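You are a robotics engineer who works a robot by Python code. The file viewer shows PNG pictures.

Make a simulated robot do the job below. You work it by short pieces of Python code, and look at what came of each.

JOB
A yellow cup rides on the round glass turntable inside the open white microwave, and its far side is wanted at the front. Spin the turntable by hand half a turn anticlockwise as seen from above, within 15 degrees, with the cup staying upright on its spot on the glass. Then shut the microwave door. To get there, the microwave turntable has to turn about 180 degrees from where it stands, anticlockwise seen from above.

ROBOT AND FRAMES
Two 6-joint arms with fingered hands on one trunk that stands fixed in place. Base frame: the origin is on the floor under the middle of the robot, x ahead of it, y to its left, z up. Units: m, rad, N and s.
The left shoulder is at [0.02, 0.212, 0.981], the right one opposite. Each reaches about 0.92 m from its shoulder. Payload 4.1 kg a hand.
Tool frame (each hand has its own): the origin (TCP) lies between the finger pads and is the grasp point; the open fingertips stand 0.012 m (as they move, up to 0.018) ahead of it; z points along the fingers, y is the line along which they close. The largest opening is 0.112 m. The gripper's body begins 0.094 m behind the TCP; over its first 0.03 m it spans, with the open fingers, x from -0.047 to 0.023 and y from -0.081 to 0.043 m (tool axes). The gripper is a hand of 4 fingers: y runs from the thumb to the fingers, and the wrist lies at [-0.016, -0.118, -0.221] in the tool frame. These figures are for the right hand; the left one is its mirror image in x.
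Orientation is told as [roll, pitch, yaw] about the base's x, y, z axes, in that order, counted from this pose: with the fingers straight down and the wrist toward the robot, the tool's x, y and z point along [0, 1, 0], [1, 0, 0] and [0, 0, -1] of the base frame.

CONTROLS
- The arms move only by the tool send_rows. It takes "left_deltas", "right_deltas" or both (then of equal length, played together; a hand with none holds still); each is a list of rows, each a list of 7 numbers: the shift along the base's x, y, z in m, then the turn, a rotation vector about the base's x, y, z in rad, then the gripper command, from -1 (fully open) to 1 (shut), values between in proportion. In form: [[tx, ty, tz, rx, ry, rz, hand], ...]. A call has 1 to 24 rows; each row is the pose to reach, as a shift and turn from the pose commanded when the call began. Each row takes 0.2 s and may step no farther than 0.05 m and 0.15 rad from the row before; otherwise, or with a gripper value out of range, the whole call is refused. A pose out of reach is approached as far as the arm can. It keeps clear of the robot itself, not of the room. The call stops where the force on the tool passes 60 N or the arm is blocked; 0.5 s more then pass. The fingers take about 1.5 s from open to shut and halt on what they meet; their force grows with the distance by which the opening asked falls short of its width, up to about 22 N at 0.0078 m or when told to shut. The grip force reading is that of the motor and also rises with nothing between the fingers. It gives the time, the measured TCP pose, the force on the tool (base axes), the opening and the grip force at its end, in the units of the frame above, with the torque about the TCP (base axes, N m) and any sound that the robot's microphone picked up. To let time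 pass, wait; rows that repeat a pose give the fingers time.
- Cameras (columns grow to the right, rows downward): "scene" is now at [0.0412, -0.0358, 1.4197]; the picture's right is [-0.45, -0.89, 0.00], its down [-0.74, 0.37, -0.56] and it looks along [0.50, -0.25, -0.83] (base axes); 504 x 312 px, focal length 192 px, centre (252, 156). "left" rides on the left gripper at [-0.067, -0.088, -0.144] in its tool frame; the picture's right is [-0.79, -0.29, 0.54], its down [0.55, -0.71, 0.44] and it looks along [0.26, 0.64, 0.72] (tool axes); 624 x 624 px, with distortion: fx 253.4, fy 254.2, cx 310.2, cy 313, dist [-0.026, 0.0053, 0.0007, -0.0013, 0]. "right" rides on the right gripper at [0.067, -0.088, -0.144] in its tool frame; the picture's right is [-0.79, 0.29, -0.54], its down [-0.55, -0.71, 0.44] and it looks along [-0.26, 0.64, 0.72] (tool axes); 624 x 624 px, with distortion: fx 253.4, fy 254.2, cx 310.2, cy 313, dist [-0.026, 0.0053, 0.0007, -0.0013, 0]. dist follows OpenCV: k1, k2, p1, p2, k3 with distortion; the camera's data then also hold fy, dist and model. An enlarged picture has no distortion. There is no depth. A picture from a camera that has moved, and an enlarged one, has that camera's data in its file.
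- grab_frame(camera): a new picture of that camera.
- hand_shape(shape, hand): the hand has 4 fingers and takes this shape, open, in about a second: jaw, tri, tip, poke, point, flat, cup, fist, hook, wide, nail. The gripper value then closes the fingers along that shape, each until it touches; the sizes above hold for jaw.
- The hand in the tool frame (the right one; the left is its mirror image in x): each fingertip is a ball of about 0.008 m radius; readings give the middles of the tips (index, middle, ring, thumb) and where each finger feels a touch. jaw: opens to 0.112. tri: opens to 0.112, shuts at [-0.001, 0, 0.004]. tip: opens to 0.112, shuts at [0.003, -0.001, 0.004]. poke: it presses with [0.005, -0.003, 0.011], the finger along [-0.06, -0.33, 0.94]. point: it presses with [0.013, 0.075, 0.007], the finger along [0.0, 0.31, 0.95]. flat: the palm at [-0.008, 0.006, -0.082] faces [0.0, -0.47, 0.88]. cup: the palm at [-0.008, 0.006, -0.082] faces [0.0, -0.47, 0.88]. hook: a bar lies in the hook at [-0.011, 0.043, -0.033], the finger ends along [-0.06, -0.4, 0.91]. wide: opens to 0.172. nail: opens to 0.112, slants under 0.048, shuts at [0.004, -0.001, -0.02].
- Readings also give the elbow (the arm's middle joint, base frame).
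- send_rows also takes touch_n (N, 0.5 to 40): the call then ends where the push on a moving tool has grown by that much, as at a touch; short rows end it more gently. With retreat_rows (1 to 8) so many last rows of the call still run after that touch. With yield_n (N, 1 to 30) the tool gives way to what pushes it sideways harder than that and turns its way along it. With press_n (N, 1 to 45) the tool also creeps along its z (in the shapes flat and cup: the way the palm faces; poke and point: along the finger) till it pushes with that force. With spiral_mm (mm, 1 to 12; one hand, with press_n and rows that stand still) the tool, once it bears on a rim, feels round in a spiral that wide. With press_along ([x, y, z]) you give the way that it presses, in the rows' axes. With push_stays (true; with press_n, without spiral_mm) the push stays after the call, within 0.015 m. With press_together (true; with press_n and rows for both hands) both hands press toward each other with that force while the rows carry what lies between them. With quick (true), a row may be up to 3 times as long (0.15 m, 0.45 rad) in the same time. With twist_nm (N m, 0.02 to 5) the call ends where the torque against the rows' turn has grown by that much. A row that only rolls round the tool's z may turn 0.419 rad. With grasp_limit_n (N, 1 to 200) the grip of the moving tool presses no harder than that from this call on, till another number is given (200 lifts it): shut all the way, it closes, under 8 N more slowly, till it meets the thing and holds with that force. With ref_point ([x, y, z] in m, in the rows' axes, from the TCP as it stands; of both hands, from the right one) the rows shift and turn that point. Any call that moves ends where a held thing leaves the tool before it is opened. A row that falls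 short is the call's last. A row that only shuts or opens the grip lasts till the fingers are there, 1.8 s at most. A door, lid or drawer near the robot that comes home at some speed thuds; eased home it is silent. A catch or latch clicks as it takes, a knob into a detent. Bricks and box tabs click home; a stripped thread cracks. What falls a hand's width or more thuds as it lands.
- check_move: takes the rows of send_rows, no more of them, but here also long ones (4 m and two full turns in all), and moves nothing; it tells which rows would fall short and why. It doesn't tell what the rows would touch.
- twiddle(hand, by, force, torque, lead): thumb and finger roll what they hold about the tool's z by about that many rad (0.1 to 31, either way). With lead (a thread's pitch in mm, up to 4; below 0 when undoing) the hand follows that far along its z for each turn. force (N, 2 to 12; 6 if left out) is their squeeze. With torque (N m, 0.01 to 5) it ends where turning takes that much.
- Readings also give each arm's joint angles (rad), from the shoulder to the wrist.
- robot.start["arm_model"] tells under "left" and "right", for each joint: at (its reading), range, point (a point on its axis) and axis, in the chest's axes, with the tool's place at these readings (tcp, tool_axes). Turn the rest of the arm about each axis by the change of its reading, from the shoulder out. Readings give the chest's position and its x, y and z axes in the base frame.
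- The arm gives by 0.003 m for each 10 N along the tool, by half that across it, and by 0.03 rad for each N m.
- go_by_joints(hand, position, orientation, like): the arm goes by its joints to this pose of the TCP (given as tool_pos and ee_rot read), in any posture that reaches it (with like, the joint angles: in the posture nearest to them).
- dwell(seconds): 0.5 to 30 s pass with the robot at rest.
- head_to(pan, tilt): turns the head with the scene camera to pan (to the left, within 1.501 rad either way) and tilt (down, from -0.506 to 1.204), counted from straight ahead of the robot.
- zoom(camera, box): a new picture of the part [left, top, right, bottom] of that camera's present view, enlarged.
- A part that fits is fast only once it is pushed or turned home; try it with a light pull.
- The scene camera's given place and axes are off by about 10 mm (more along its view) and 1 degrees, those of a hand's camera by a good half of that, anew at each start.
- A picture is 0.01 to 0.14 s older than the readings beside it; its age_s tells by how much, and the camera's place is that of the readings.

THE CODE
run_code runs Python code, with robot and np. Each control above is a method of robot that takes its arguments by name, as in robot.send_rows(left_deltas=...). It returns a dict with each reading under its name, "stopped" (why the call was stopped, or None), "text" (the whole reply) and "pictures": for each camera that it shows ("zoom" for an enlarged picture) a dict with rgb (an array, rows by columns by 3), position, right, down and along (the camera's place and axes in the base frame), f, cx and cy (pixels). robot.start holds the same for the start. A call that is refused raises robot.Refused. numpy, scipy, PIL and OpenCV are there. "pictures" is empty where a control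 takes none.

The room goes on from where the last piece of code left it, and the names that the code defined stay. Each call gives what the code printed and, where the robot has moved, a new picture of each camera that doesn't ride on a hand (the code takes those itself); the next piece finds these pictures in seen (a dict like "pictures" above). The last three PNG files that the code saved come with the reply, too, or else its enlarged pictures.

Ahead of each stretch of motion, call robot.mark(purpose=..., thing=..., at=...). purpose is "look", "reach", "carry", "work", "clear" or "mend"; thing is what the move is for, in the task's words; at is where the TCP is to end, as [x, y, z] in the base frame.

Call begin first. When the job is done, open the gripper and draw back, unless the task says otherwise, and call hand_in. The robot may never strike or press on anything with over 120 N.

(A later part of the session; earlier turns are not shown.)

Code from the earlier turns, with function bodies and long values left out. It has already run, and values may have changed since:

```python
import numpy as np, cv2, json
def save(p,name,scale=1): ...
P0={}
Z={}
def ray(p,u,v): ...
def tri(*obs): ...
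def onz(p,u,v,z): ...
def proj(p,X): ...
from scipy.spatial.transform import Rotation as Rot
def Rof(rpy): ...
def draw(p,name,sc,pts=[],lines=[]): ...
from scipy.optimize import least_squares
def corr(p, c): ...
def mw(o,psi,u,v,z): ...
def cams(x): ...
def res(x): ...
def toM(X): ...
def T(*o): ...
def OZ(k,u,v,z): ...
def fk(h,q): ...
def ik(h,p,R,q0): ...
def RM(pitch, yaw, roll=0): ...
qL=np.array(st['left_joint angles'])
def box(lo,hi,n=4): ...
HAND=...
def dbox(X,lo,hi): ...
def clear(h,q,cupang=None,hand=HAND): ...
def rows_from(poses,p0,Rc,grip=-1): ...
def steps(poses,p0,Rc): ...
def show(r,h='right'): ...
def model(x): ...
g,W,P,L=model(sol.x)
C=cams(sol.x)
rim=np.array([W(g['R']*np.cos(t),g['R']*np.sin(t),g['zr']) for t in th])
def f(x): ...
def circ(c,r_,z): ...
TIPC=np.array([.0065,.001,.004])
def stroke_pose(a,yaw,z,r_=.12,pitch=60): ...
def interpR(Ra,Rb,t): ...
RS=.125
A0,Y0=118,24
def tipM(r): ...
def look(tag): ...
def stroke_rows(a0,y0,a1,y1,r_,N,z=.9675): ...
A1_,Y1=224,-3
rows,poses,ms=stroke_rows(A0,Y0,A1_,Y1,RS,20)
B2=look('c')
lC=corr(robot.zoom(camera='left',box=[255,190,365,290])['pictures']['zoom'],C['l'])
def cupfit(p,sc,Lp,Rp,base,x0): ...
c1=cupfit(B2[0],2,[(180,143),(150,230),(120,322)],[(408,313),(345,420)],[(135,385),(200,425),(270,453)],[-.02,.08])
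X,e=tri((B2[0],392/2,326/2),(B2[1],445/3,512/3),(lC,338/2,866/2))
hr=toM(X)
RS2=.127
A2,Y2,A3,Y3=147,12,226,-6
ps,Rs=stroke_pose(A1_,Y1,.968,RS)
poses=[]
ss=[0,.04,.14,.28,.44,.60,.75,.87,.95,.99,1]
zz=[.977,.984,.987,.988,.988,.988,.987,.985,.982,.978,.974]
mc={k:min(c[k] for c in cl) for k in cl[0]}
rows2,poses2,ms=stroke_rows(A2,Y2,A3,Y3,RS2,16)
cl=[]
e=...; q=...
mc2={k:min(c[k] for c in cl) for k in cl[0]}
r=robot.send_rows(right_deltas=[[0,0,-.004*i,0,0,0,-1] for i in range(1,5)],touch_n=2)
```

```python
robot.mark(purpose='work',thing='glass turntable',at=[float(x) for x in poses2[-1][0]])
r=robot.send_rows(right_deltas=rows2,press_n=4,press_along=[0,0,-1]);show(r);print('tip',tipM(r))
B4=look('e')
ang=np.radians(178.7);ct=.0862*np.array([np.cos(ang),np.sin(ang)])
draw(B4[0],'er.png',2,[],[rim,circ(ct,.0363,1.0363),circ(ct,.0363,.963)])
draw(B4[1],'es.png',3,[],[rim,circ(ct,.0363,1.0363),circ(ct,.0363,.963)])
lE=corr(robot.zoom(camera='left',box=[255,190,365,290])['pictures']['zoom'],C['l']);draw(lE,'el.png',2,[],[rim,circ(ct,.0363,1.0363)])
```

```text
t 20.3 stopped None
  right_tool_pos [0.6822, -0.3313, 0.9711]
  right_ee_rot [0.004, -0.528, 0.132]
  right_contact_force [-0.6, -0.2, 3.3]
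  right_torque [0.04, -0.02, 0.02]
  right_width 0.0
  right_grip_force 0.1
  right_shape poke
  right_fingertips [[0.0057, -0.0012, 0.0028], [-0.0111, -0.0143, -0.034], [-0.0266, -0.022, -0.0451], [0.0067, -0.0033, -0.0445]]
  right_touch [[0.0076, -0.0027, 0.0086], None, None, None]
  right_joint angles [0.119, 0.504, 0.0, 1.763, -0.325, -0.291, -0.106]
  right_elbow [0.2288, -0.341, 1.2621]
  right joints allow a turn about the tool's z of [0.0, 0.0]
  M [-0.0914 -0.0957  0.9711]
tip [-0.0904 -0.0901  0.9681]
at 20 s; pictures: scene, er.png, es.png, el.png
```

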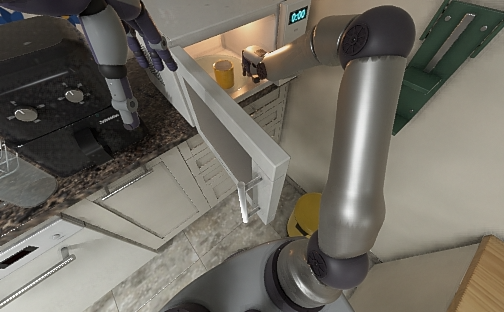

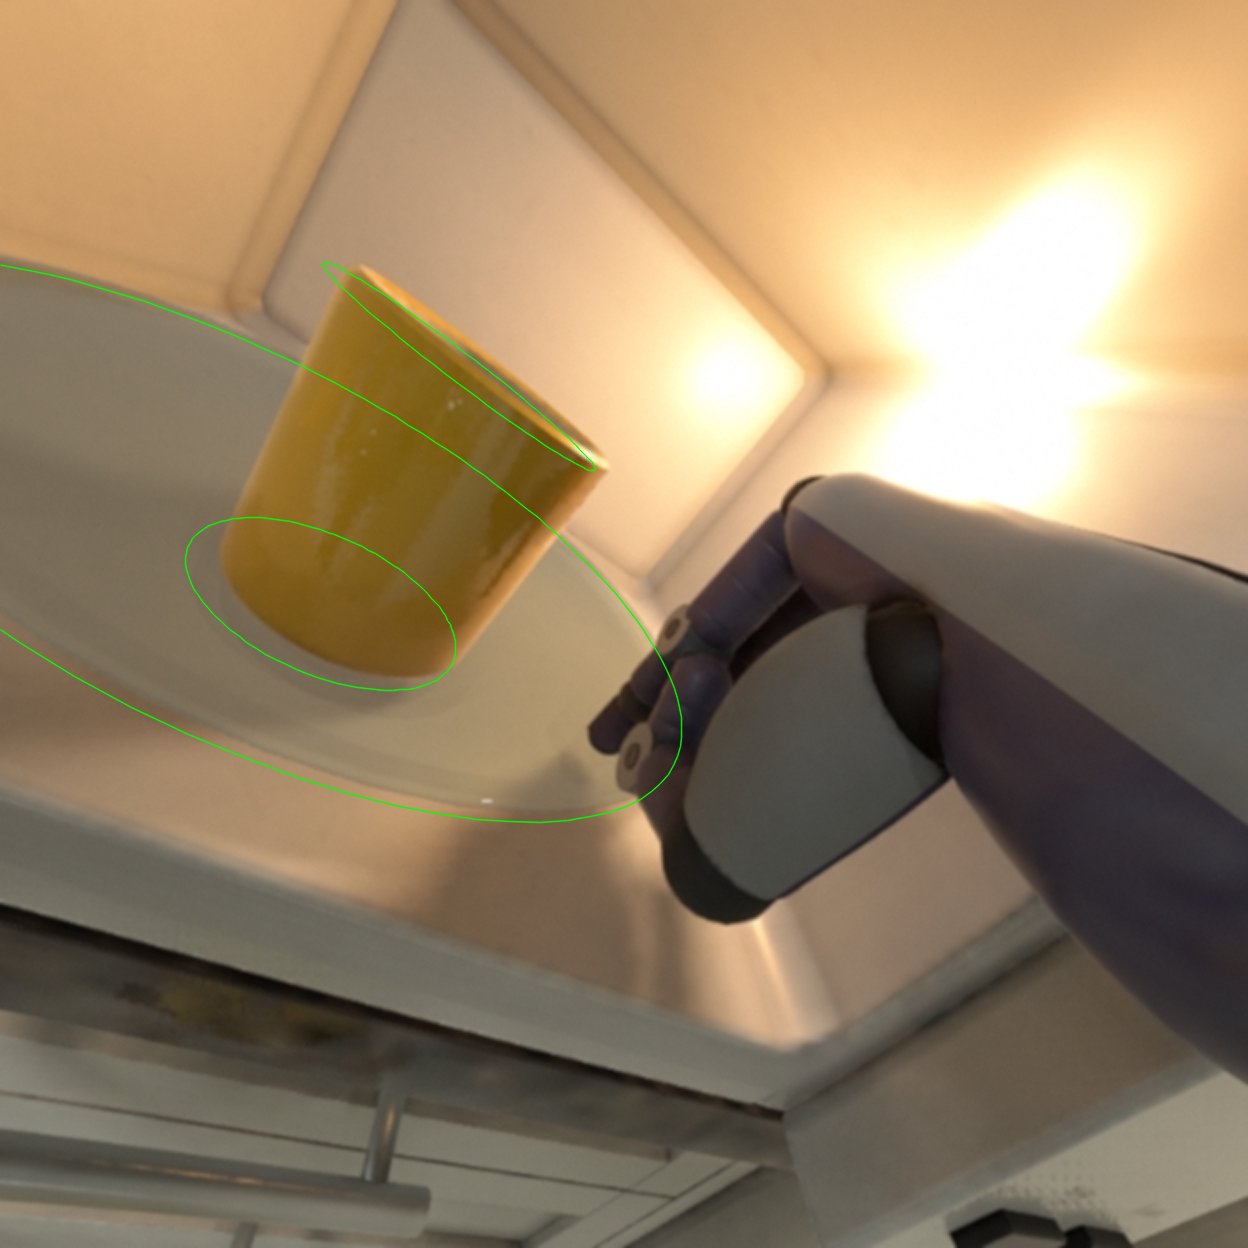

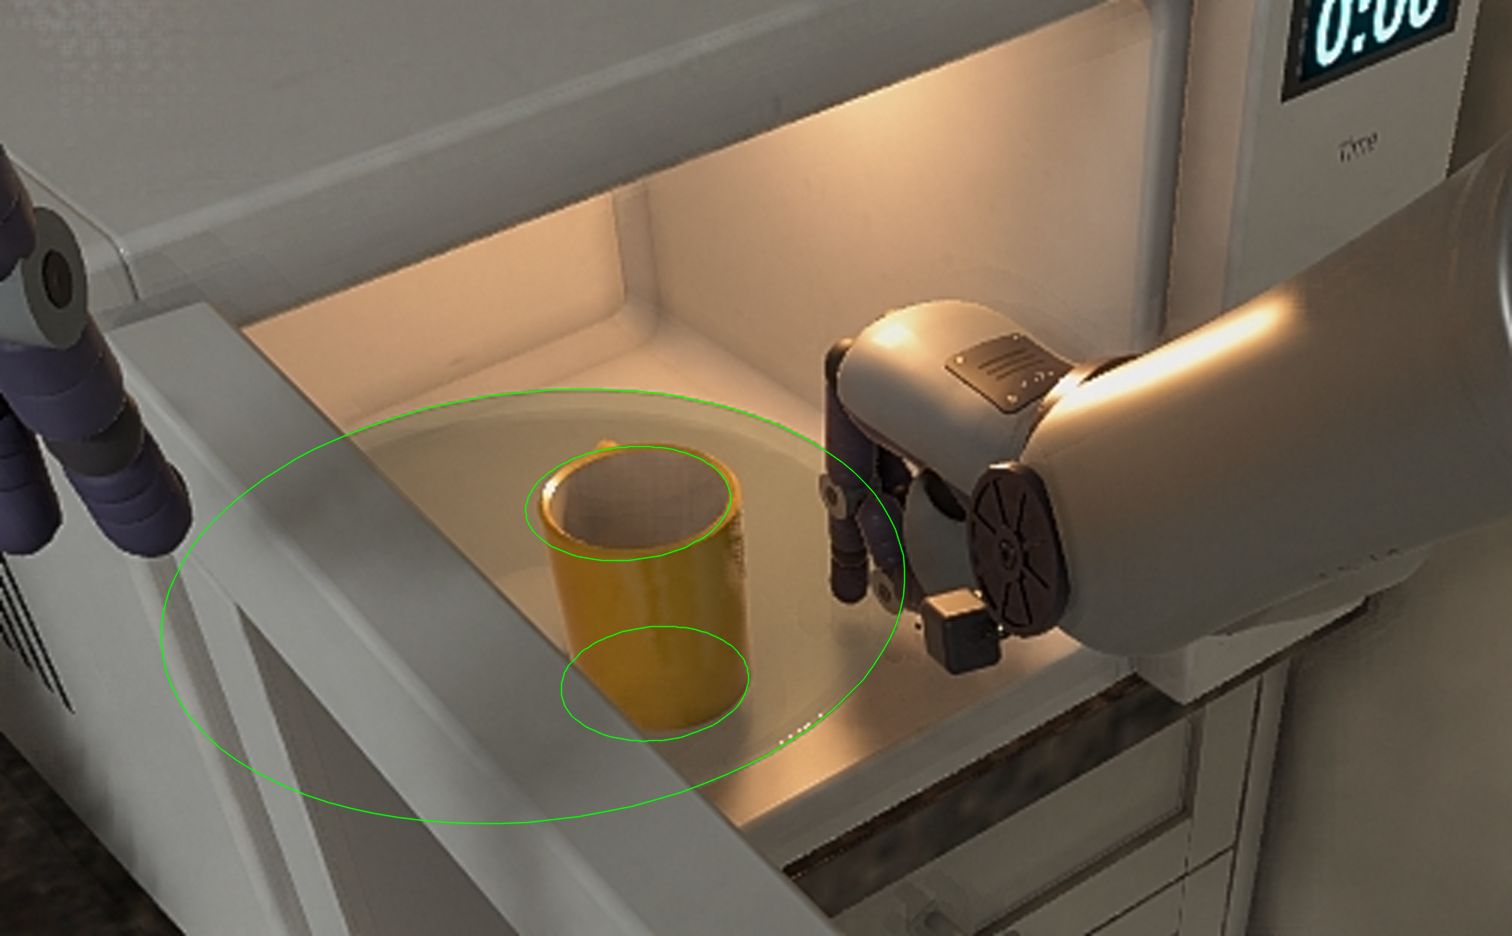

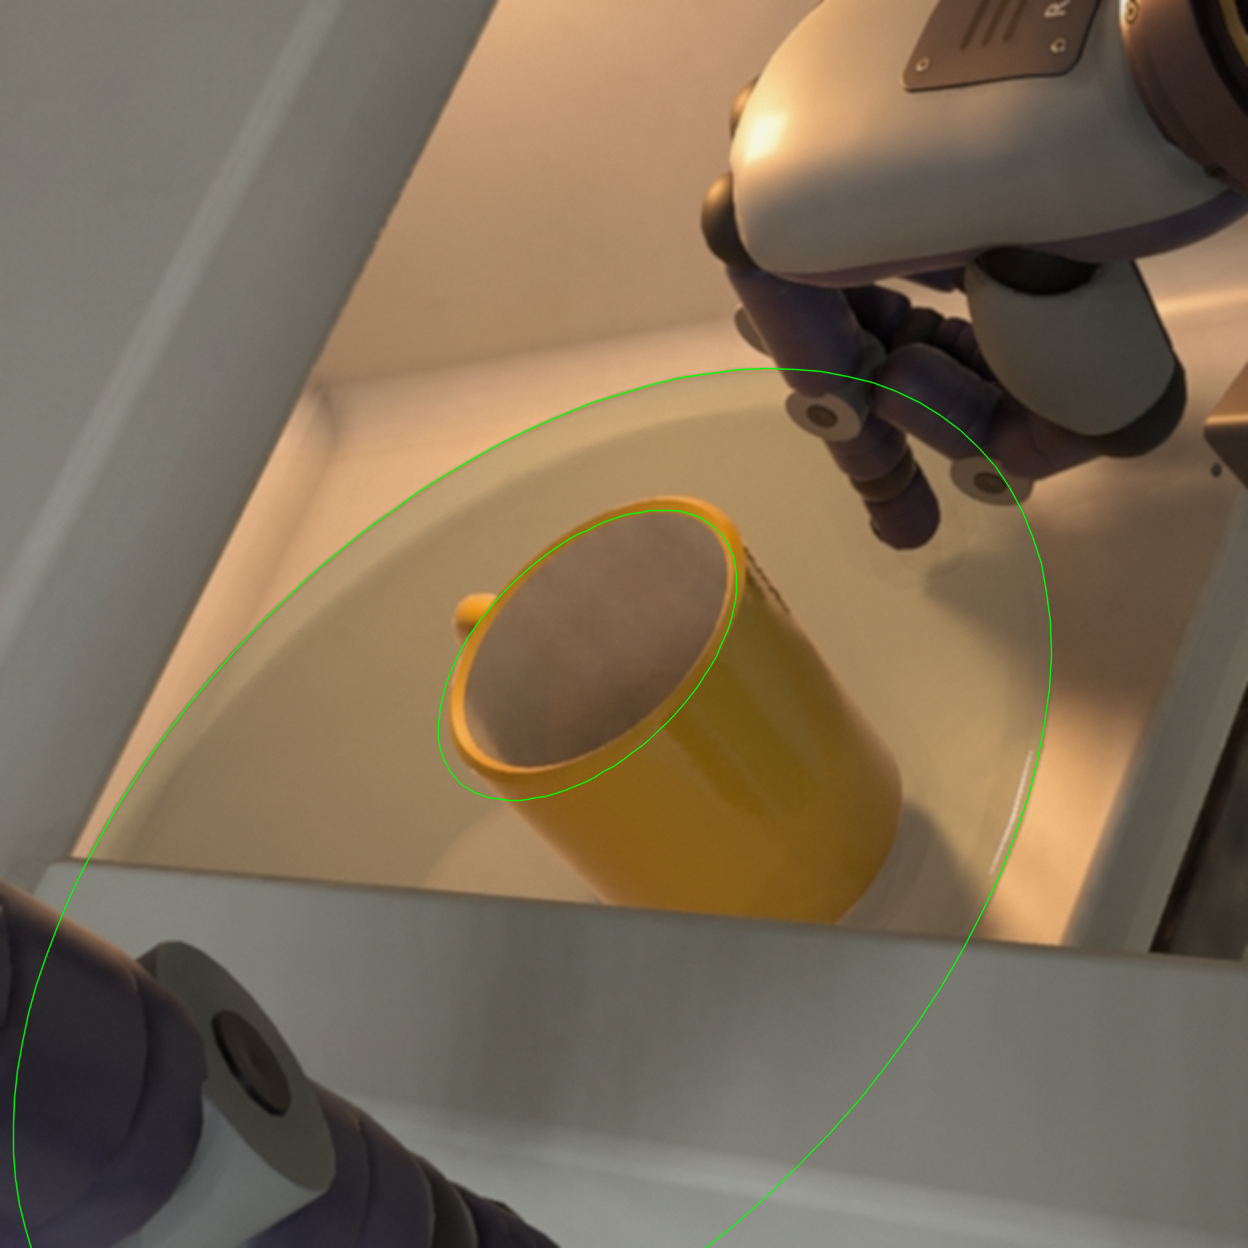

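```python
TOPs=[(541,505),(560,537),(610,549),(670,543),(720,521),(740,492),(715,458),(660,444),(600,452),(560,474)]
TOPl=[(452,700),(470,752),(520,772),(600,750),(680,692),(735,610),(742,545),(700,503),(660,497),(590,519),(510,582)]
def f(x): return np.array([np.linalg.norm(toM(onz(B4[1],u/3,v/3,x[3]))[:2]-x[:2])-x[2] for u,v in TOPs]+[np.linalg.norm(toM(onz(lE,u/2,v/2,x[3]))[:2]-x[:2])-x[2] for u,v in TOPl])
cs=least_squares(f,[-.086,0,.036,1.036]);print(cs.x,np.abs(cs.fun).max(),'turned',np.degrees(np.arctan2(cs.x[1],cs.x[0]))%360+1.3,'r',np.linalg.norm(cs.x[:2]))
print(cupfit(B4[0],2,[(335,297),(290,395),(240,497)],[(585,497),(480,635)],[(250,612),(320,660),(390,677)],[-.086,0]))
Q={k:corr(Z[k],C[k[0]]) for k in Z}
for nm,u,v in[('hinge inner',521,73),('hinge outer',474,90),('free inner',1038,597),('free outer',969,645)]: print(nm,OZ('s2',u,v,1.198)[1])
print('handle',T(('s2',808,724),('l2',1250,928))[1])
HG=np.array([-.1975,.193]);DA0=94.5
def door_pt(ang,s_,n_,z):   # ang: opening; s_: along the door from the hinge; n_: out from its outer face
    a=np.radians(ang);d=np.array([-np.sin(a),-np.cos(a)]);nn=np.array([-np.cos(a),np.sin(a)]);x=HG+s_*d+n_*nn;return W(x[0],x[1],z)
FT=np.array([.011,.118,-.024])
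q=qL.copy();LQ=[]
for ang,yaw in[(95,-66),(75,-60),(55,-52),(35,-43),(15,-35),(0,-30)]:
    R=RM(75,yaw);p=door_pt(ang,.225,.008,1.172)-R@FT;q,e=ik('left',p,R,q);pts=fk('left',q)[2];LQ.append(q)
    print(ang,q.round(2),round(e,4),'tcp',p.round(3),'elb',pts[3].round(3),'wr',toM(pts[5]).round(3),'cam',toM(p+R@[-.067,-.088,-.144]).round(3))
def cloud(h,q):
    p,R,pts=fk(h,q);H=HAND*([1,1,1] if h=='right' else [-1,1,1])
    arm=np.vstack([np.linspace(pts[1],pts[3],8),np.linspace(pts[3],pts[5],8),np.linspace(pts[5],pts[6],3)])
    return np.vstack([p+H@R.T,arm]),np.r_[np.zeros(len(H)),np.full(8,.06),np.full(8,.055),np.full(3,.06)]
def armgap(qr,ql):
    a,ra=cloud('right',qr);b,rb=cloud('left',ql);return (np.linalg.norm(a[:,None]-b[None],axis=2)-ra[:,None]-rb[None]).min()
def sweepgap(qr):
    a,ra=cloud('right',qr);X=toM(a);return (np.hypot(np.maximum(0,np.linalg.norm(X[:,:2]-HG,axis=1)-.375),np.maximum(0,X[:,2]-1.2))-ra).min()
qn=np.array(r['right_joint angles'])
for u,v,z,pit,yaw in[(-.40,-.17,1.26,85,-20),(-.38,-.17,1.26,80,-15),(-.36,-.19,1.26,75,-20),(-.40,-.20,1.22,85,-25),(-.33,-.18,1.27,65,-15),(-.42,-.15,1.26,90,-20)]:
    qq,e=ik('right',W(u,v,z),RM(pit,yaw),[0,-.2,0,1.8,-.3,.8,0]);print((u,v,z,pit,yaw),qq.round(2),round(e,4),'arm',round(min(armgap(qq,x) for x in LQ),3),'sweep',round(sweepgap(qq),3),clear('right',qq))
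```

```text
[-0.0895 -0.0011  0.0344  1.0389] 0.0019788261283100253 turned 182.0340845990947 r 0.08946125061822557
(array([-0.0813, -0.0009]), np.float64(0.08128444344346313), np.float64(-179.37993060420052), array([ 0.0004, -0.0003, -0.0003,  0.0003, -0.0003, -0.    ,  0.0005,
       -0.0005]))
hinge inner [-0.1988  0.1677  1.198 ]
hinge outer [-0.1987  0.1921  1.198 ]
free inner [-0.5698  0.1995  1.198 ]
free outer [-0.5686  0.2255  1.198 ]
handle [-0.5393  0.2632  1.152 ]
95 [-1.28 -0.26  0.    2.45 -0.77  0.53  0.86] 0.0 tcp [ 0.214 -0.021  1.118] elb [0.002 0.395 1.306] wr [-0.529  0.478  1.302] cam [-0.586  0.399  1.235]
75 [-1.32 -0.01  0.    2.36 -1.09  0.52  1.29] 0.0 tcp [ 0.228 -0.104  1.118] elb [0.028 0.31  1.341] wr [-0.552  0.387  1.302] cam [-0.599  0.303  1.235]
55 [-1.31  0.25  0.    2.16 -1.2   0.6   1.49] 0.0 tcp [ 0.266 -0.179  1.118] elb [0.052 0.219 1.352] wr [-0.554  0.294  1.302] cam [-0.589  0.204  1.235]
35 [-1.27  0.48  0.    1.88 -1.17  0.72  1.51] 0.0 tcp [ 0.323 -0.238  1.118] elb [0.08  0.138 1.341] wr [-0.534  0.208  1.302] cam [-0.555  0.113  1.235]
15 [-1.2   0.67  0.    1.58 -1.12  0.83  1.44] 0.0 tcp [ 0.394 -0.27   1.118] elb [0.114 0.077 1.315] wr [-0.489  0.142  1.302] cam [-0.497  0.046  1.235]
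0 [-1.13  0.79  0.    1.36 -1.08  0.89  1.36] 0.0 tcp [ 0.45  -0.275  1.118] elb [0.143 0.047 1.292] wr [-0.445  0.112  1.302] cam [-0.444  0.015  1.235]
(-0.4, -0.17, 1.26, 85, -20) [ 0.08 -0.03  0.    1.12 -0.29  1.27 -0.13] 0.0 arm 0.074 sweep 0.061 {'top': 0.2, 'right': 0.2, 'panel': 0.156, 'left': 0.384, 'floor': 0.361, 'wall': 0.093, 'green': 0.045, 'door': 0.084}
(-0.38, -0.17, 1.26, 80, -15) [ 0.12 -0.04  0.    1.14 -0.18  1.17 -0.25] 0.0 arm 0.074 sweep 0.055 {'top': 0.186, 'right': 0.186, 'panel': 0.144, 'left': 0.373, 'floor': 0.351, 'wall': 0.096, 'green': 0.043, 'door': 0.084}
(-0.36, -0.19, 1.26, 75, -20) [ 0.13 -0.04  0.    1.21 -0.23  1.   -0.17] 0.0 arm 0.075 sweep 0.061 {'top': 0.171, 'right': 0.171, 'panel': 0.13, 'left': 0.386, 'floor': 0.34, 'wall': 0.077, 'green': 0.041, 'door': 0.084}
(-0.4, -0.2, 1.22, 85, -25) [ 0.19 -0.04  0.    1.27 -0.28  1.1  -0.11] 0.0 arm 0.077 sweep 0.053 {'top': 0.188, 'right': 0.188, 'panel': 0.139, 'left': 0.4, 'floor': 0.326, 'wall': 0.061, 'green': 0.025, 'door': 0.084}
(-0.33, -0.18, 1.27, 65, -15) [ 0.15 -0.07  0.    1.3  -0.07  0.79 -0.32] 0.0 arm 0.082 sweep 0.061 {'top': 0.16, 'right': 0.16, 'panel': 0.126, 'left': 0.368, 'floor': 0.335, 'wall': 0.091, 'green': 0.046, 'door': 0.084}
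(-0.42, -0.15, 1.26, 90, -20) [ 0.02 -0.05  0.    1.12 -0.34  1.38 -0.08] 0.0 arm 0.077 sweep 0.057 {'top': 0.216, 'right': 0.218, 'panel': 0.174, 'left': 0.376, 'floor': 0.367, 'wall': 0.111, 'green': 0.058, 'door': 0.084}
at 20 s; pictures: none, as the robot has not moved
```

```python
from scipy.interpolate import BSpline
ps,Rs=stroke_pose(A3,Y3,.968,RS2)
q0_,_=ik('right',ps,Rs,qn)
prest,Rrest=W(-.37,-.15,1.265),RM(78,-15)
qrest,e=ik('right',prest,Rrest,[0,-.1,0,1.2,-.3,1.1,-.1]);print(qrest,e,min(armgap(qrest,x) for x in LQ),sweepgap(qrest),clear('right',qrest))
w1,_=ik('right',ps+[0,0,.024],Rs,q0_)
w2,_=ik('right',W(-.20,-.085,.997),RM(60,-5),w1)
w3,_=ik('right',W(-.32,-.085,1.04),RM(60,-5),w2)
print(q0_,w1,w2,w3)
ctrl=np.array([q0_,w1,w2,w3,qrest]);bs=BSpline([0,0,0,.2,.45,1,1,1],ctrl,2)
tt=np.linspace(0,1,400);qs=bs(tt);PR=[fk('right',q)[:2] for q in qs]
ds=np.r_[0,[max(np.linalg.norm(b[0]-a[0])/.04*(1+2.2*np.exp(-t/.1)),Rot.from_matrix(b[1]@a[1].T).magnitude()/.12) for a,b,t in zip(PR,PR[1:],tt)]];cum=np.cumsum(ds)
N=int(np.ceil(cum[-1]))+2;poses=[];cl=[]
for i in range(1,N+1):
    t=i/N;s_=.7*t+.3*(3*t*t-2*t**3);q=bs(np.interp(s_*cum[-1],cum,tt));p,R,_=fk('right',q);poses.append((p,R));cl.append(clear('right',q,181));print(toM(p+R@TIPC).round(3),q.round(2))
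mc={k:min(c[k] for c in cl) for k in cl[0]};ms=steps(poses,ps,Rs).max(0);print(N,mc,ms)
rowsOut=rows_from(poses,ps,Rs);print(robot.check_move(right_deltas=rowsOut)['text'])
```

```text
[ 0.0411 -0.0756  0.      1.2336 -0.2424  1.0979 -0.166 ] 9.75207885796219e-09 0.08254184376730034 0.05377875432851746 {'top': 0.181, 'right': 0.183, 'panel': 0.145, 'left': 0.352, 'floor': 0.35, 'wall': 0.117, 'green': 0.065, 'door': 0.084}
[ 0.1171  0.504   0.      1.7545 -0.3096 -0.2791 -0.121 ] [ 0.0999  0.472   0.      1.7266 -0.3214 -0.2179 -0.0979] [ 0.1777  0.2228  0.      2.1233 -0.4307 -0.3758 -0.0483] [ 0.3746 -0.1132  0.      2.4053 -0.9133 -0.4242  0.3293]
[-0.09  -0.091  0.977] [ 0.11  0.49  0.    1.75 -0.32 -0.26 -0.11]
[-0.1   -0.092  0.987] [ 0.11  0.45  0.    1.78 -0.33 -0.25 -0.1 ]
[-0.119 -0.091  0.993] [ 0.12  0.4   0.    1.85 -0.35 -0.27 -0.08]
[-0.146 -0.089  0.995] [ 0.14  0.34  0.    1.94 -0.38 -0.3  -0.07]
[-0.177 -0.087  0.997] [ 0.17  0.26  0.    2.05 -0.43 -0.34 -0.04]
[-0.212 -0.086  1.004] [ 0.21  0.18  0.    2.16 -0.51 -0.38  0.01]
[-0.248 -0.09   1.019] [ 0.26  0.08  0.    2.24 -0.63 -0.38  0.11]
[-0.269 -0.113  1.043] [ 0.28  0.01  0.    2.21 -0.69 -0.28  0.16]
[-0.28  -0.141  1.069] [ 0.27 -0.03  0.    2.12 -0.68 -0.13  0.15]
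[-0.29  -0.166  1.098] [ 0.25 -0.05  0.    2.01 -0.64  0.04  0.13]
[-0.302 -0.185  1.129] [ 0.22 -0.07  0.    1.88 -0.59  0.23  0.09]
[-0.316 -0.194  1.162] [ 0.18 -0.08  0.    1.74 -0.52  0.43  0.04]
[-0.331 -0.191  1.194] [ 0.14 -0.08  0.    1.59 -0.44  0.63 -0.02]
[-0.344 -0.178  1.221] [ 0.1  -0.08  0.    1.45 -0.36  0.82 -0.08]
[-0.356 -0.161  1.243] [ 0.07 -0.08  0.    1.33 -0.3   0.97 -0.13]
[-0.367 -0.144  1.261] [ 0.04 -0.08  0.    1.23 -0.24  1.1  -0.17]
16 {'top': 0.03, 'right': 0.017, 'panel': 0.032, 'left': 0.171, 'floor': 0.016, 'wall': 0.075, 'green': 0.063, 'door': 0.058, 'cup': 0.033} [0.04   0.0879]
every row is in reach
right fingertips at the last pose, as now bent (base frame): [[0.424, -0.442, 1.26], [0.402, -0.459, 1.293], [0.392, -0.474, 1.302], [0.412, -0.441, 1.306]]
at 20 s; pictures: scene
```

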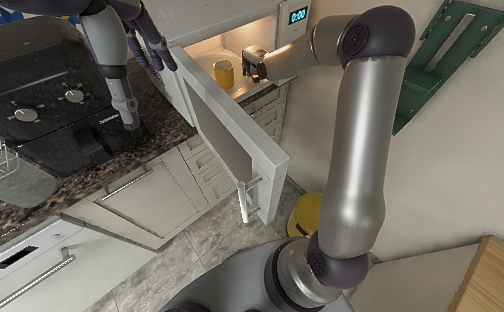

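```python
robot.mark(purpose='clear',thing='glass turntable',at=[float(x) for x in prest])
r=robot.send_rows(right_deltas=rowsOut);show(r)
F1=corr(robot.zoom(camera='scene',box=[170,15,300,110])['pictures']['zoom'],C['s'])
draw(F1,'f1.png',3,[],[rim,circ(cs.x,cs.x[2],cs.x[3])])
F2=corr(robot.grab_frame(camera='right')['pictures']['right'],C['r']);draw(F2,'f2.png',2,[],[rim])
```

```text
t 23.9 stopped None
  right_tool_pos [0.4246, -0.4488, 1.2634]
  right_ee_rot [-0.002, -0.211, -0.032]
  right_contact_force [-0.1, 0.9, -0.3]
  right_torque [-0.01, -0.01, 0.02]
  right_width 0.0
  right_grip_force 0.2
  right_shape poke
  right_fingertips [[0.0054, 0.0003, 0.0029], [-0.0111, -0.0143, -0.034], [-0.0266, -0.022, -0.0451], [0.0067, -0.0033, -0.0445]]
  right_joint angles [0.035, -0.082, 0.0, 1.253, -0.255, 1.086, -0.154]
  right_elbow [0.0252, -0.3392, 1.3318]
  right joints allow a turn about the tool's z of [1.92, -0.698]
  M [-0.3692 -0.1504  1.2634]
at 24 s; pictures: scene, f1.png, f2.png
```

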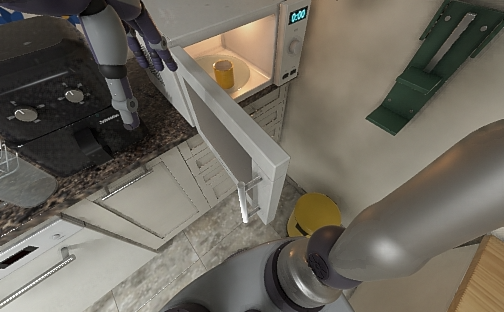

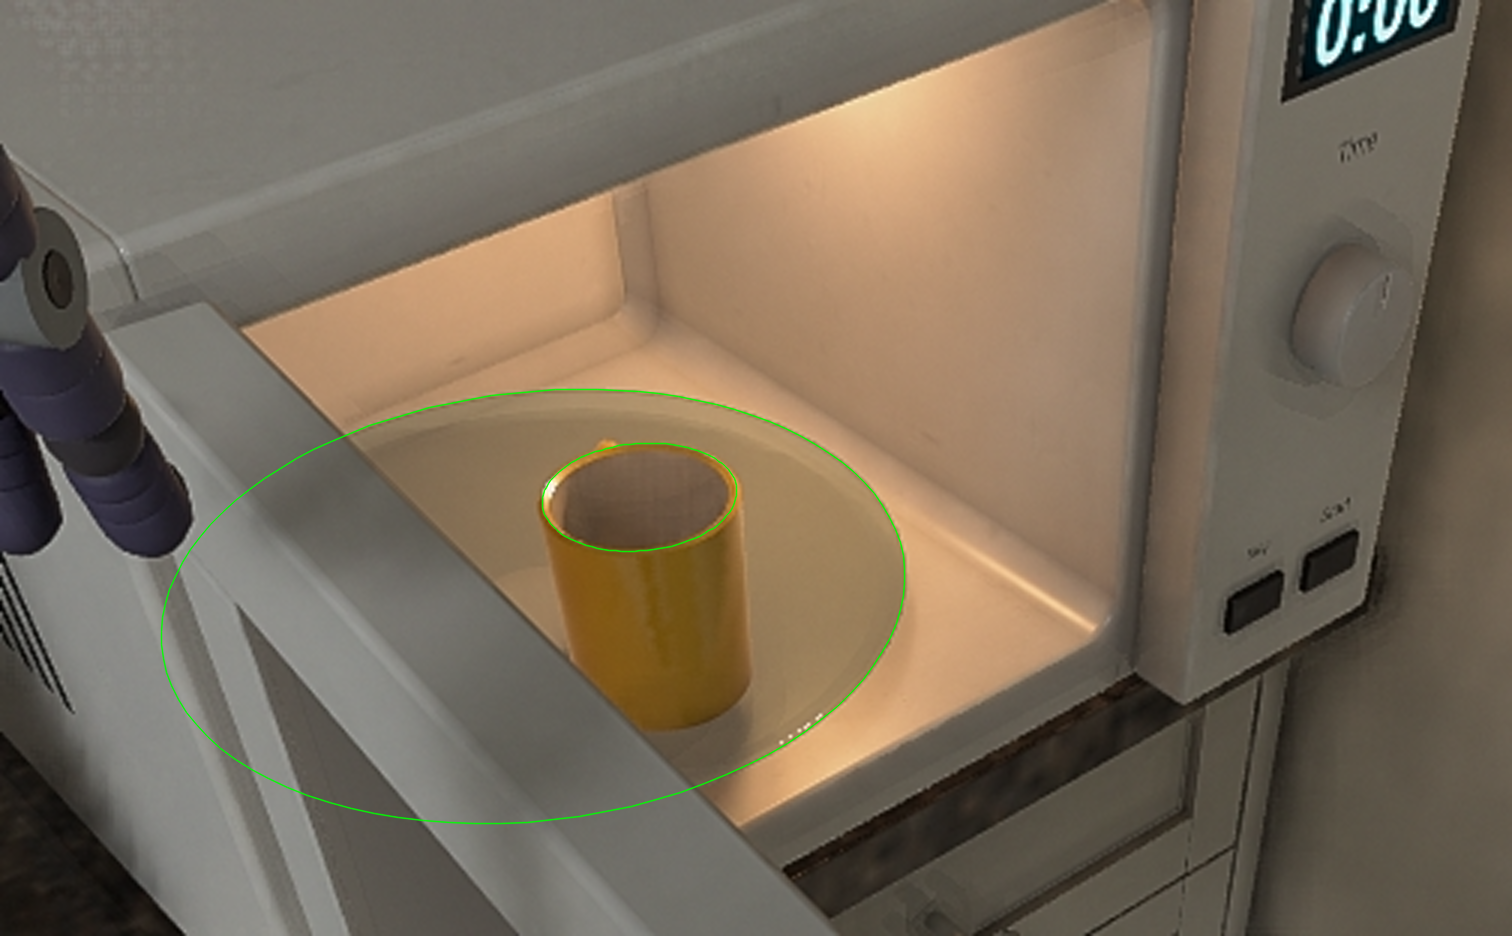

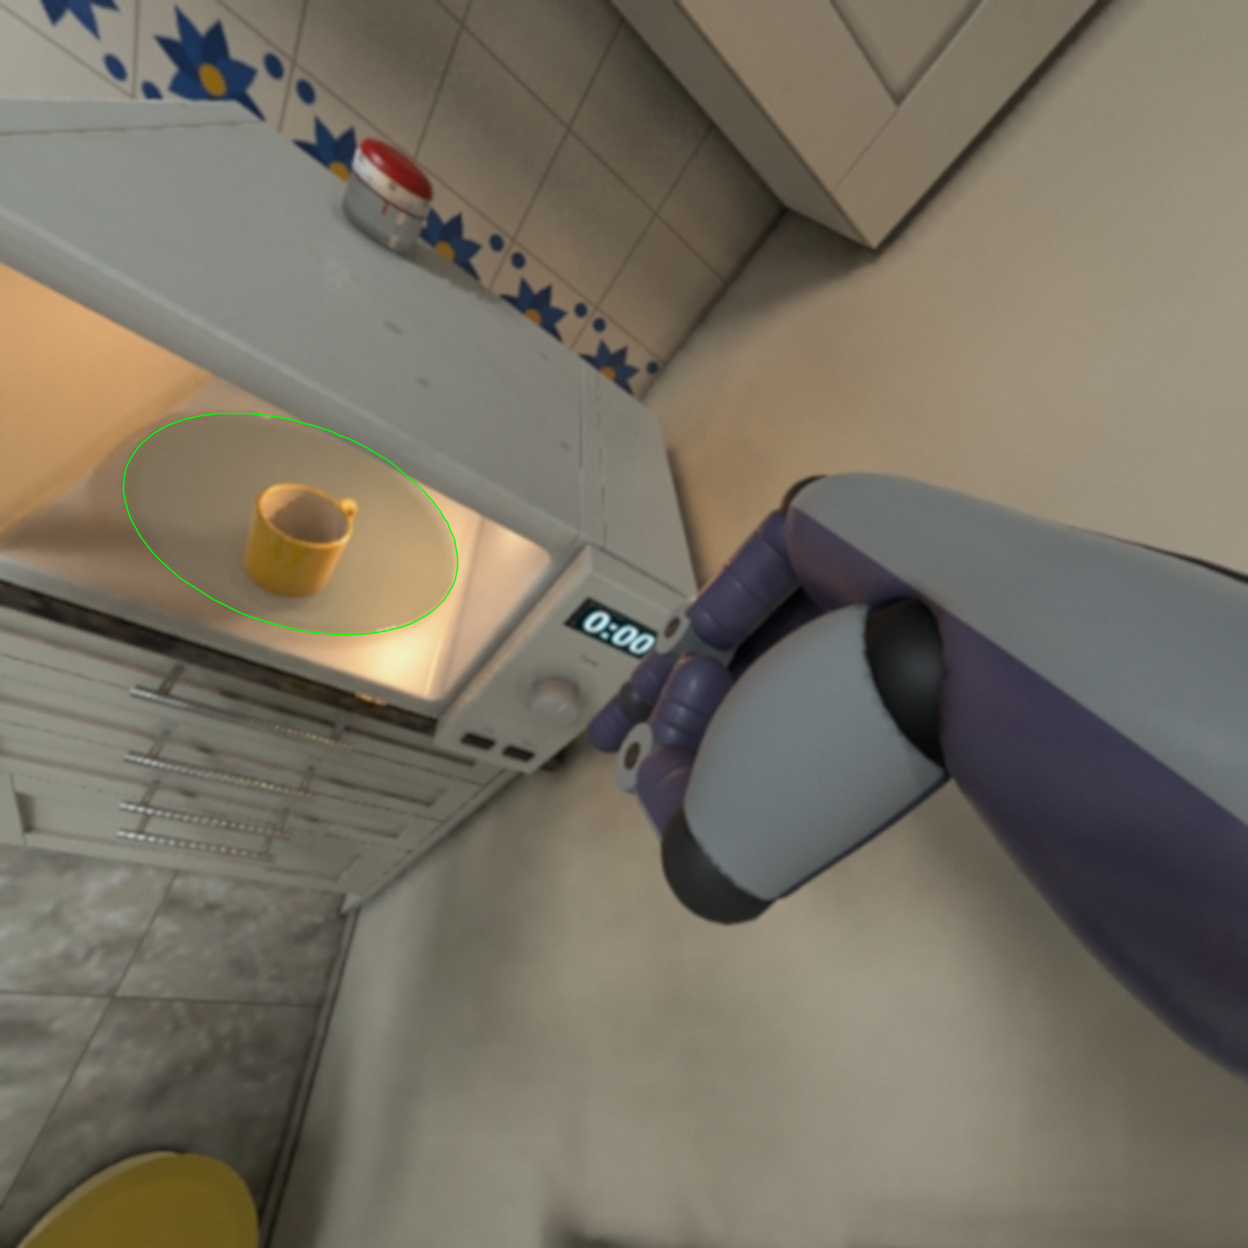

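```python
qrNow=np.array(r['right_joint angles'])
robot.mark(purpose='reach',thing='microwave door',at=[0.27,-0.02,1.14])
r=robot.hand_shape(shape='flat',hand='left');show(r,'left')
LT=np.array(r['left_fingertips']);pL0=np.array(r['left_tool_pos']);RL0=Rof(r['left_ee_rot'])
print(toM(pL0+LT@RL0.T))
SD=.215;ZD=1.170
def door_pose(ang,gap=0,pitch=80):
    yaw=np.interp(ang,[0,95],[-24,-56]);R=RM(pitch,yaw)
    nW=door_pt(ang,SD,1,ZD)-door_pt(ang,SD,0,ZD)
    T_=LT[:3]@R.T;rel=(T_-T_[1])@nW;lead=-np.log(np.exp(-rel/.001).sum())*.001
    return door_pt(ang,SD,.008+gap-lead,ZD)-T_[1],R
q=qL.copy()
for ang in(95,75,55,35,15,0):
    p,R=door_pose(ang,.025 if ang==95 else 0);q,e=ik('left',p,R,q);pts=fk('left',q)[2]
    print(ang,q.round(2),round(e,4),'tcp',p.round(3),'elb',pts[3].round(3),'wr',pts[5].round(3),'cam',(p+R@[-.067,-.088,-.144]).round(3),'gap',round(armgap(qrNow,q),3))
    print('    tips',toM(p+LT@R.T).round(3).tolist())
pp=[door_pose(95,.025)]+[door_pose(a) for a in(95,80,65,50,35,20,10,0)]
print(robot.check_move(left_deltas=rows_from(pp,pL0,RL0))['text'])
```

```text
t 24.8 stopped None
  left_tool_pos [0.3195, -0.0192, 1.2389]
  left_ee_rot [-0.001, -0.001, -0.542]
  left_contact_force [0.6, 0.5, -1.1]
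  left_torque [-0.03, -0.01, 0.0]
  left_width 0.0
  left_grip_force 0.1
  left_shape flat
  left_fingertips [[-0.0166, 0.1058, -0.0269], [0.0109, 0.1128, -0.0177], [0.0385, 0.1035, -0.0214], [-0.0505, 0.0591, -0.0514]]
  left_joint angles [-1.127, 0.126, 0.0, 1.564, -0.508, 1.227, 0.607]
  left_elbow [0.0554, 0.2665, 1.35]
  M [-0.372   0.2919  1.2389]
[[-0.3081  0.206   1.2659]
 [-0.2838  0.2207  1.2567]
 [-0.2711  0.2469  1.2604]
 [-0.3651  0.2145  1.2904]]
95 [-1.4  -0.27  0.    2.36 -0.73  0.82  1.  ] 0.0 tcp [0.206 0.002 1.133] elb [0.009 0.397 1.305] wr [0.103 0.119 1.33 ] cam [0.079 0.028 1.26 ] gap 0.232
    tips [[-0.435, 0.247, 1.178], [-0.408, 0.255, 1.17], [-0.39, 0.279, 1.172], [-0.492, 0.27, 1.194]]
75 [-1.42  0.08  0.    2.19 -0.9   0.8   1.31] 0.0 tcp [ 0.223 -0.112  1.133] elb [0.029 0.277 1.348] wr [ 0.107 -0.008  1.33 ] cam [ 0.093 -0.101  1.26 ] gap 0.127
    tips [[-0.435, 0.138, 1.178], [-0.408, 0.149, 1.17], [-0.394, 0.175, 1.172], [-0.493, 0.154, 1.194]]
55 [-1.38  0.33  0.    1.95 -0.95  0.84  1.39] 0.0 tcp [ 0.264 -0.187  1.133] elb [0.049 0.185 1.352] wr [ 0.136 -0.097  1.33 ] cam [ 0.133 -0.191  1.26 ] gap 0.074
    tips [[-0.403, 0.062, 1.178], [-0.378, 0.076, 1.17], [-0.367, 0.103, 1.172], [-0.463, 0.071, 1.194]]
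35 [-1.31  0.55  0.    1.66 -0.94  0.92  1.38] 0.0 tcp [ 0.321 -0.241  1.133] elb [0.078 0.11  1.335] wr [ 0.185 -0.167  1.33 ] cam [ 0.193 -0.26   1.26 ] gap 0.087
    tips [[-0.35, 0.004, 1.178], [-0.327, 0.021, 1.17], [-0.319, 0.05, 1.172], [-0.411, 0.006, 1.194]]
15 [-1.23  0.75  0.    1.34 -0.92  1.03  1.3 ] 0.0 tcp [ 0.391 -0.271  1.133] elb [0.114 0.05  1.303] wr [ 0.246 -0.213  1.33 ] cam [ 0.265 -0.305  1.26 ] gap 0.086
    tips [[-0.282, -0.033, 1.178], [-0.261, -0.013, 1.17], [-0.256, 0.016, 1.172], [-0.342, -0.038, 1.194]]
0 [-1.16  0.89  0.    1.08 -0.9   1.12  1.22] 0.0 tcp [ 0.444 -0.277  1.133] elb [0.143 0.015 1.272] wr [ 0.295 -0.233  1.33 ] cam [ 0.322 -0.323  1.26 ] gap 0.07
    tips [[-0.227, -0.044, 1.178], [-0.208, -0.022, 1.17], [-0.206, 0.007, 1.172], [-0.287, -0.054, 1.194]]
every row is in reach
left fingertips at the last pose, as now bent (base frame): [[0.539, -0.311, 1.178], [0.553, -0.285, 1.171], [0.548, -0.257, 1.172], [0.484, -0.336, 1.194]]
at 25 s; pictures: scene
```

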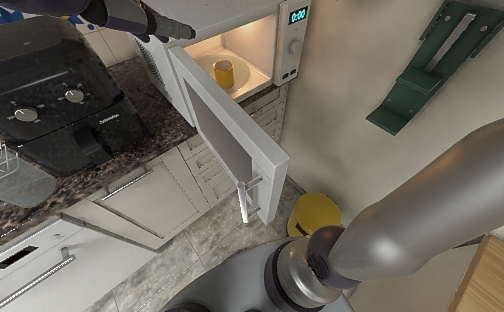

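```python
SD=.185
def door_pose(ang,gap=0,pitch=80):
    yaw=np.interp(ang,[0,95],[-22,-60]);R=RM(pitch,yaw)
    nW=door_pt(ang,SD,1,ZD)-door_pt(ang,SD,0,ZD)
    T_=LT[:3]@R.T;rel=(T_-T_[1])@nW;lead=-np.log(np.exp(-rel/.001).sum())*.001
    return door_pt(ang,SD,.008+gap-lead,ZD)-T_[1],R
def doorgap(X,ang=95):
    X=toM(X);a=np.radians(ang);d=np.array([-np.sin(a),-np.cos(a)]);nn=np.array([-np.cos(a),np.sin(a)]);Y=np.c_[(X[:,:2]-HG)@d,(X[:,:2]-HG)@nn,X[:,2]]
    return dbox(Y,[0,-.03,.925],[.373,0,1.198])-.009
pd,Rd=door_pose(95,.016);nW=door_pt(95,SD,1,ZD)-door_pt(95,SD,0,ZD)
mid=.35*pL0+.65*pd+.04*nW;mid[2]=pd[2]+.06
N=8;poses=[]
for i in range(1,N+1):
    t=i/N;s_=.3*t+.7*(3*t*t-2*t**3);p=(1-s_)**2*pL0+2*s_*(1-s_)*mid+s_**2*pd;R=interpR(RL0,Rd,s_);poses.append((p,R))
gp=np.array([doorgap(p+LT@R.T) for p,R in poses]);print(gp.min(1),steps(poses,pL0,RL0).max(0))
q=qL.copy();gaps=[]
for ang in range(95,-1,-5):
    p,R=door_pose(ang);q,e=ik('left',p,R,q);gaps.append((armgap(qrNow,q),np.linalg.norm(fk('left',q)[2][5]-P0['scene']['position']),doorgap(p+LT@R.T,ang)[3],e))
print(np.min(gaps,0),np.max(gaps,0))
chk=robot.check_move(left_deltas=rows_from(poses+[door_pose(a) for a in(95,80,65,50,35,20,10,0)],pL0,RL0))['text'];print(chk)
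assert gp.min()>.012 and 'every row is in reach' in chk
robot.mark(purpose='reach',thing='microwave door',at=[float(x) for x in pd])
r=robot.send_rows(left_deltas=rows_from(poses,pL0,RL0));show(r,'left')
def doorlines(ang): return [np.array([door_pt(ang,s_,n_,z) for s_,n_,z in[(0,0,1.198),(.372,0,1.198),(.372,-.026,1.198),(0,-.026,1.198),(0,0,1.198),(0,0,.927),(.372,0,.927),(.372,0,1.198)]])]
G1=corr(robot.grab_frame(camera='left')['pictures']['left'],C['l']);draw(G1,'g1.png',2,[],doorlines(95))
G2=corr(robot.grab_frame(camera='scene')['pictures']['scene'],C['s']);draw(G2,'g2.png',3,[],doorlines(95))
```

```text
[0.0508 0.048  0.0419 0.0354 0.0291 0.0239 0.0189 0.015 ] [0.0228 0.0534]
[0.0896 0.1396 0.0207 0.    ] [0.2413 0.3152 0.078  0.    ]
every row is in reach
left fingertips at the last pose, as now bent (base frame): [[0.534, -0.282, 1.178], [0.547, -0.256, 1.171], [0.541, -0.228, 1.172], [0.479, -0.308, 1.194]]
t 26.9 stopped None
  left_tool_pos [0.242, 0.0031, 1.1343]
  left_ee_rot [-0.001, -0.179, -0.816]
  left_contact_force [-0.2, 0.3, -0.4]
  left_torque [0.0, 0.01, 0.0]
  left_width 0.1059
  left_grip_force 0.1
  left_shape flat
  left_fingertips [[-0.0167, 0.1072, -0.0281], [0.011, 0.1171, -0.0232], [0.0389, 0.1087, -0.029], [-0.047, 0.0618, -0.0525]]
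  left_joint angles [-1.215, -0.23, 0.0, 2.304, -0.632, 0.691, 0.717]
  left_elbow [0.0027, 0.3815, 1.313]
  left joints allow a turn about the tool's z of [2.793, -2.443]
  M [-0.4422  0.3315  1.1343]
at 27 s; pictures: scene, g1.png, g2.png
```

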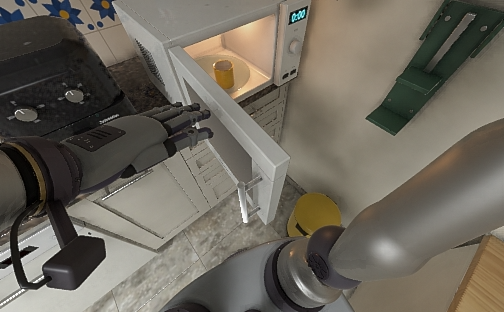

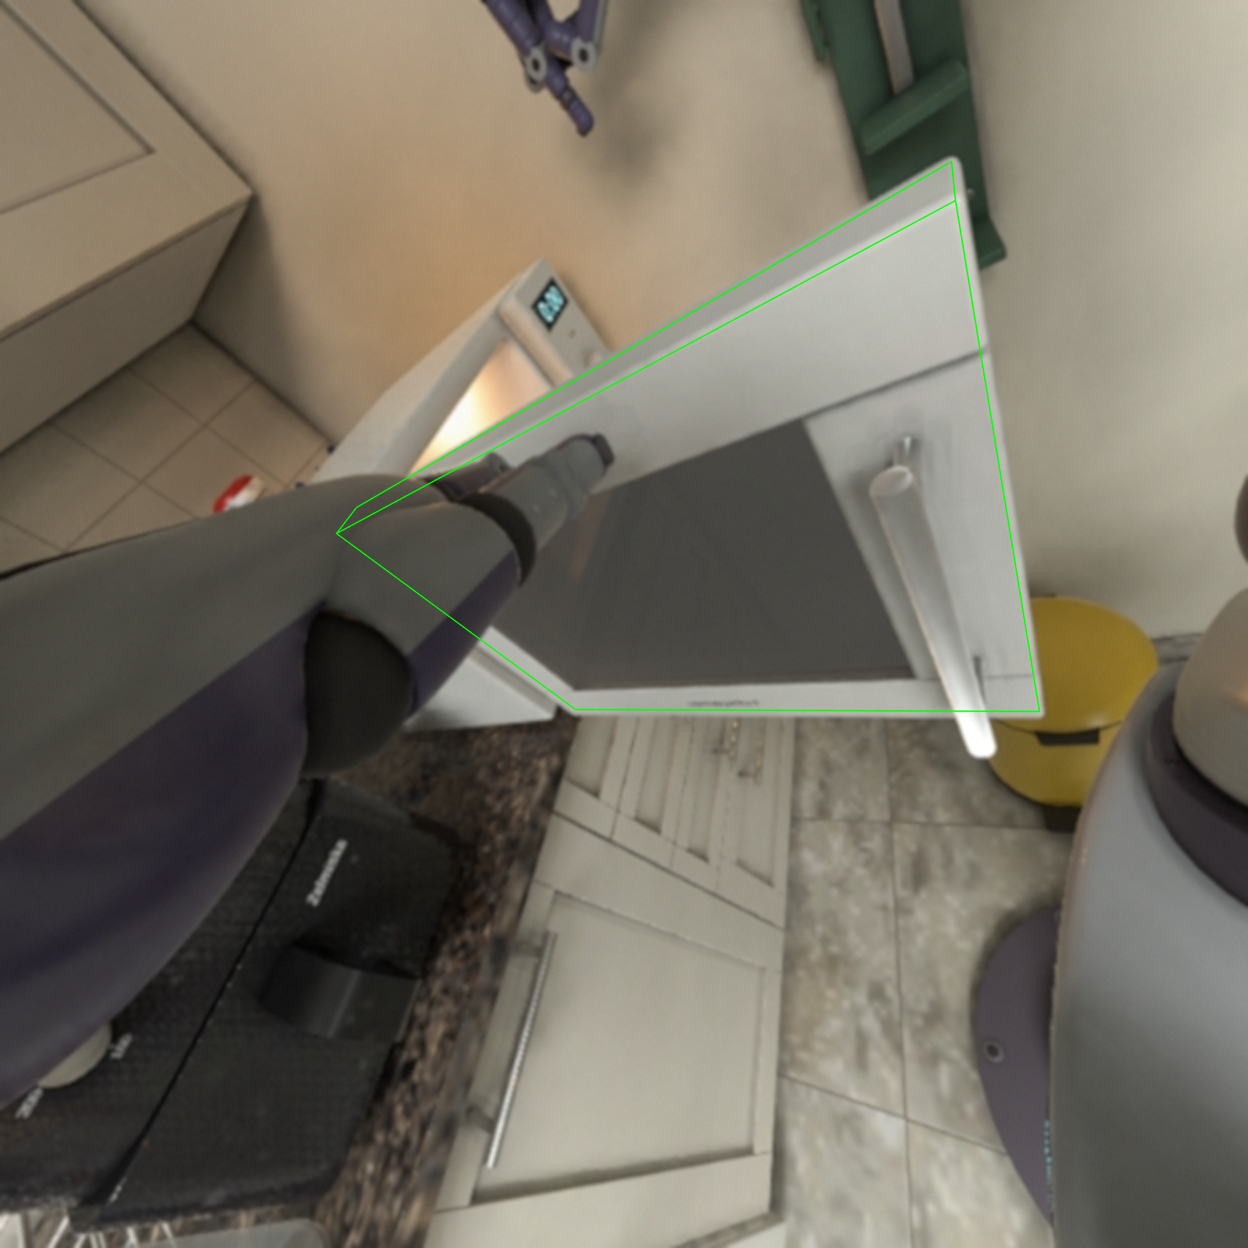

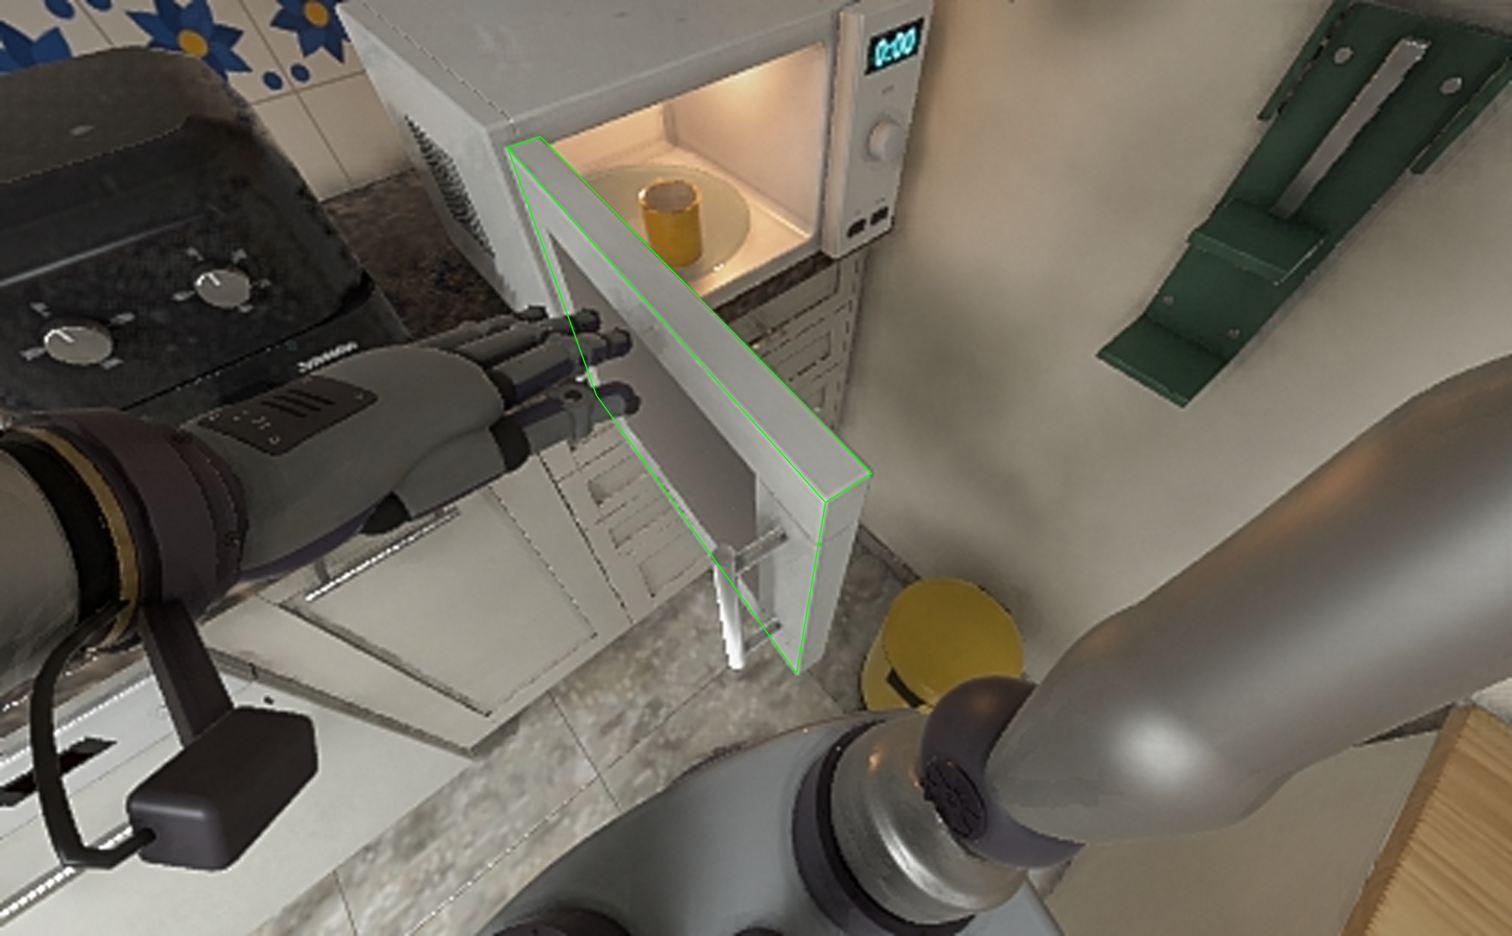

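```python
LT=np.array(r['left_fingertips']);ZD=1.172
N=24;poses=[];AE=7
for i in range(1,N+1):
    t=i/N;s_=.4*t+.6*(3*t*t-2*t**3);ang=99+(AE-99)*s_
    poses.append(door_pose(min(ang,95),max(0,np.radians(ang-95))*SD))
print(steps(poses,pd,Rd).max(0),steps(poses,pd,Rd)[:3])
robot.mark(purpose='work',thing='microwave door',at=[float(x) for x in door_pose(0)[0]])
r=robot.send_rows(left_deltas=rows_from(poses,pd,Rd));show(r,'left');print([k for k in r if not k.startswith(('left','right'))])
cmdL=poses[-1]
G1=corr(robot.grab_frame(camera='left')['pictures']['left'],C['l']);draw(G1,'g1.png',2,[],doorlines(AE))
G3=corr(robot.grab_frame(camera='right')['pictures']['right'],C['r']);draw(G3,'g3.png',2,[],doorlines(AE))
```

```text
[0.0178 0.0347] [[0.0092 0.    ]
 [0.0077 0.0011]
 [0.0116 0.0197]]
t 32.1 stopped None
  left_tool_pos [0.4137, -0.2476, 1.1275]
  left_ee_rot [0.002, -0.172, -0.203]
  left_contact_force [0.9, 0.4, 0.2]
  left_torque [0.03, 0.0, -0.01]
  left_width 0.1059
  left_grip_force 0.0
  left_shape flat
  left_fingertips [[-0.0173, 0.106, -0.0279], [0.0108, 0.1186, -0.0231], [0.0389, 0.1087, -0.029], [-0.0452, 0.062, -0.0521]]
  left_joint angles [-1.183, 0.733, 0.0, 1.375, -0.949, 1.038, 1.346]
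  left_elbow [0.1252, 0.0574, 1.3045]
  left joints allow a turn about the tool's z of [1.745, -0.698]
  M [-0.3332  0.0478  1.1275]
['stopped', 'text', 'time_s', 'chest position', 'chest axes', 'head pan, tilt', 'pictures']
at 32 s; pictures: scene, g1.png, g3.png
```

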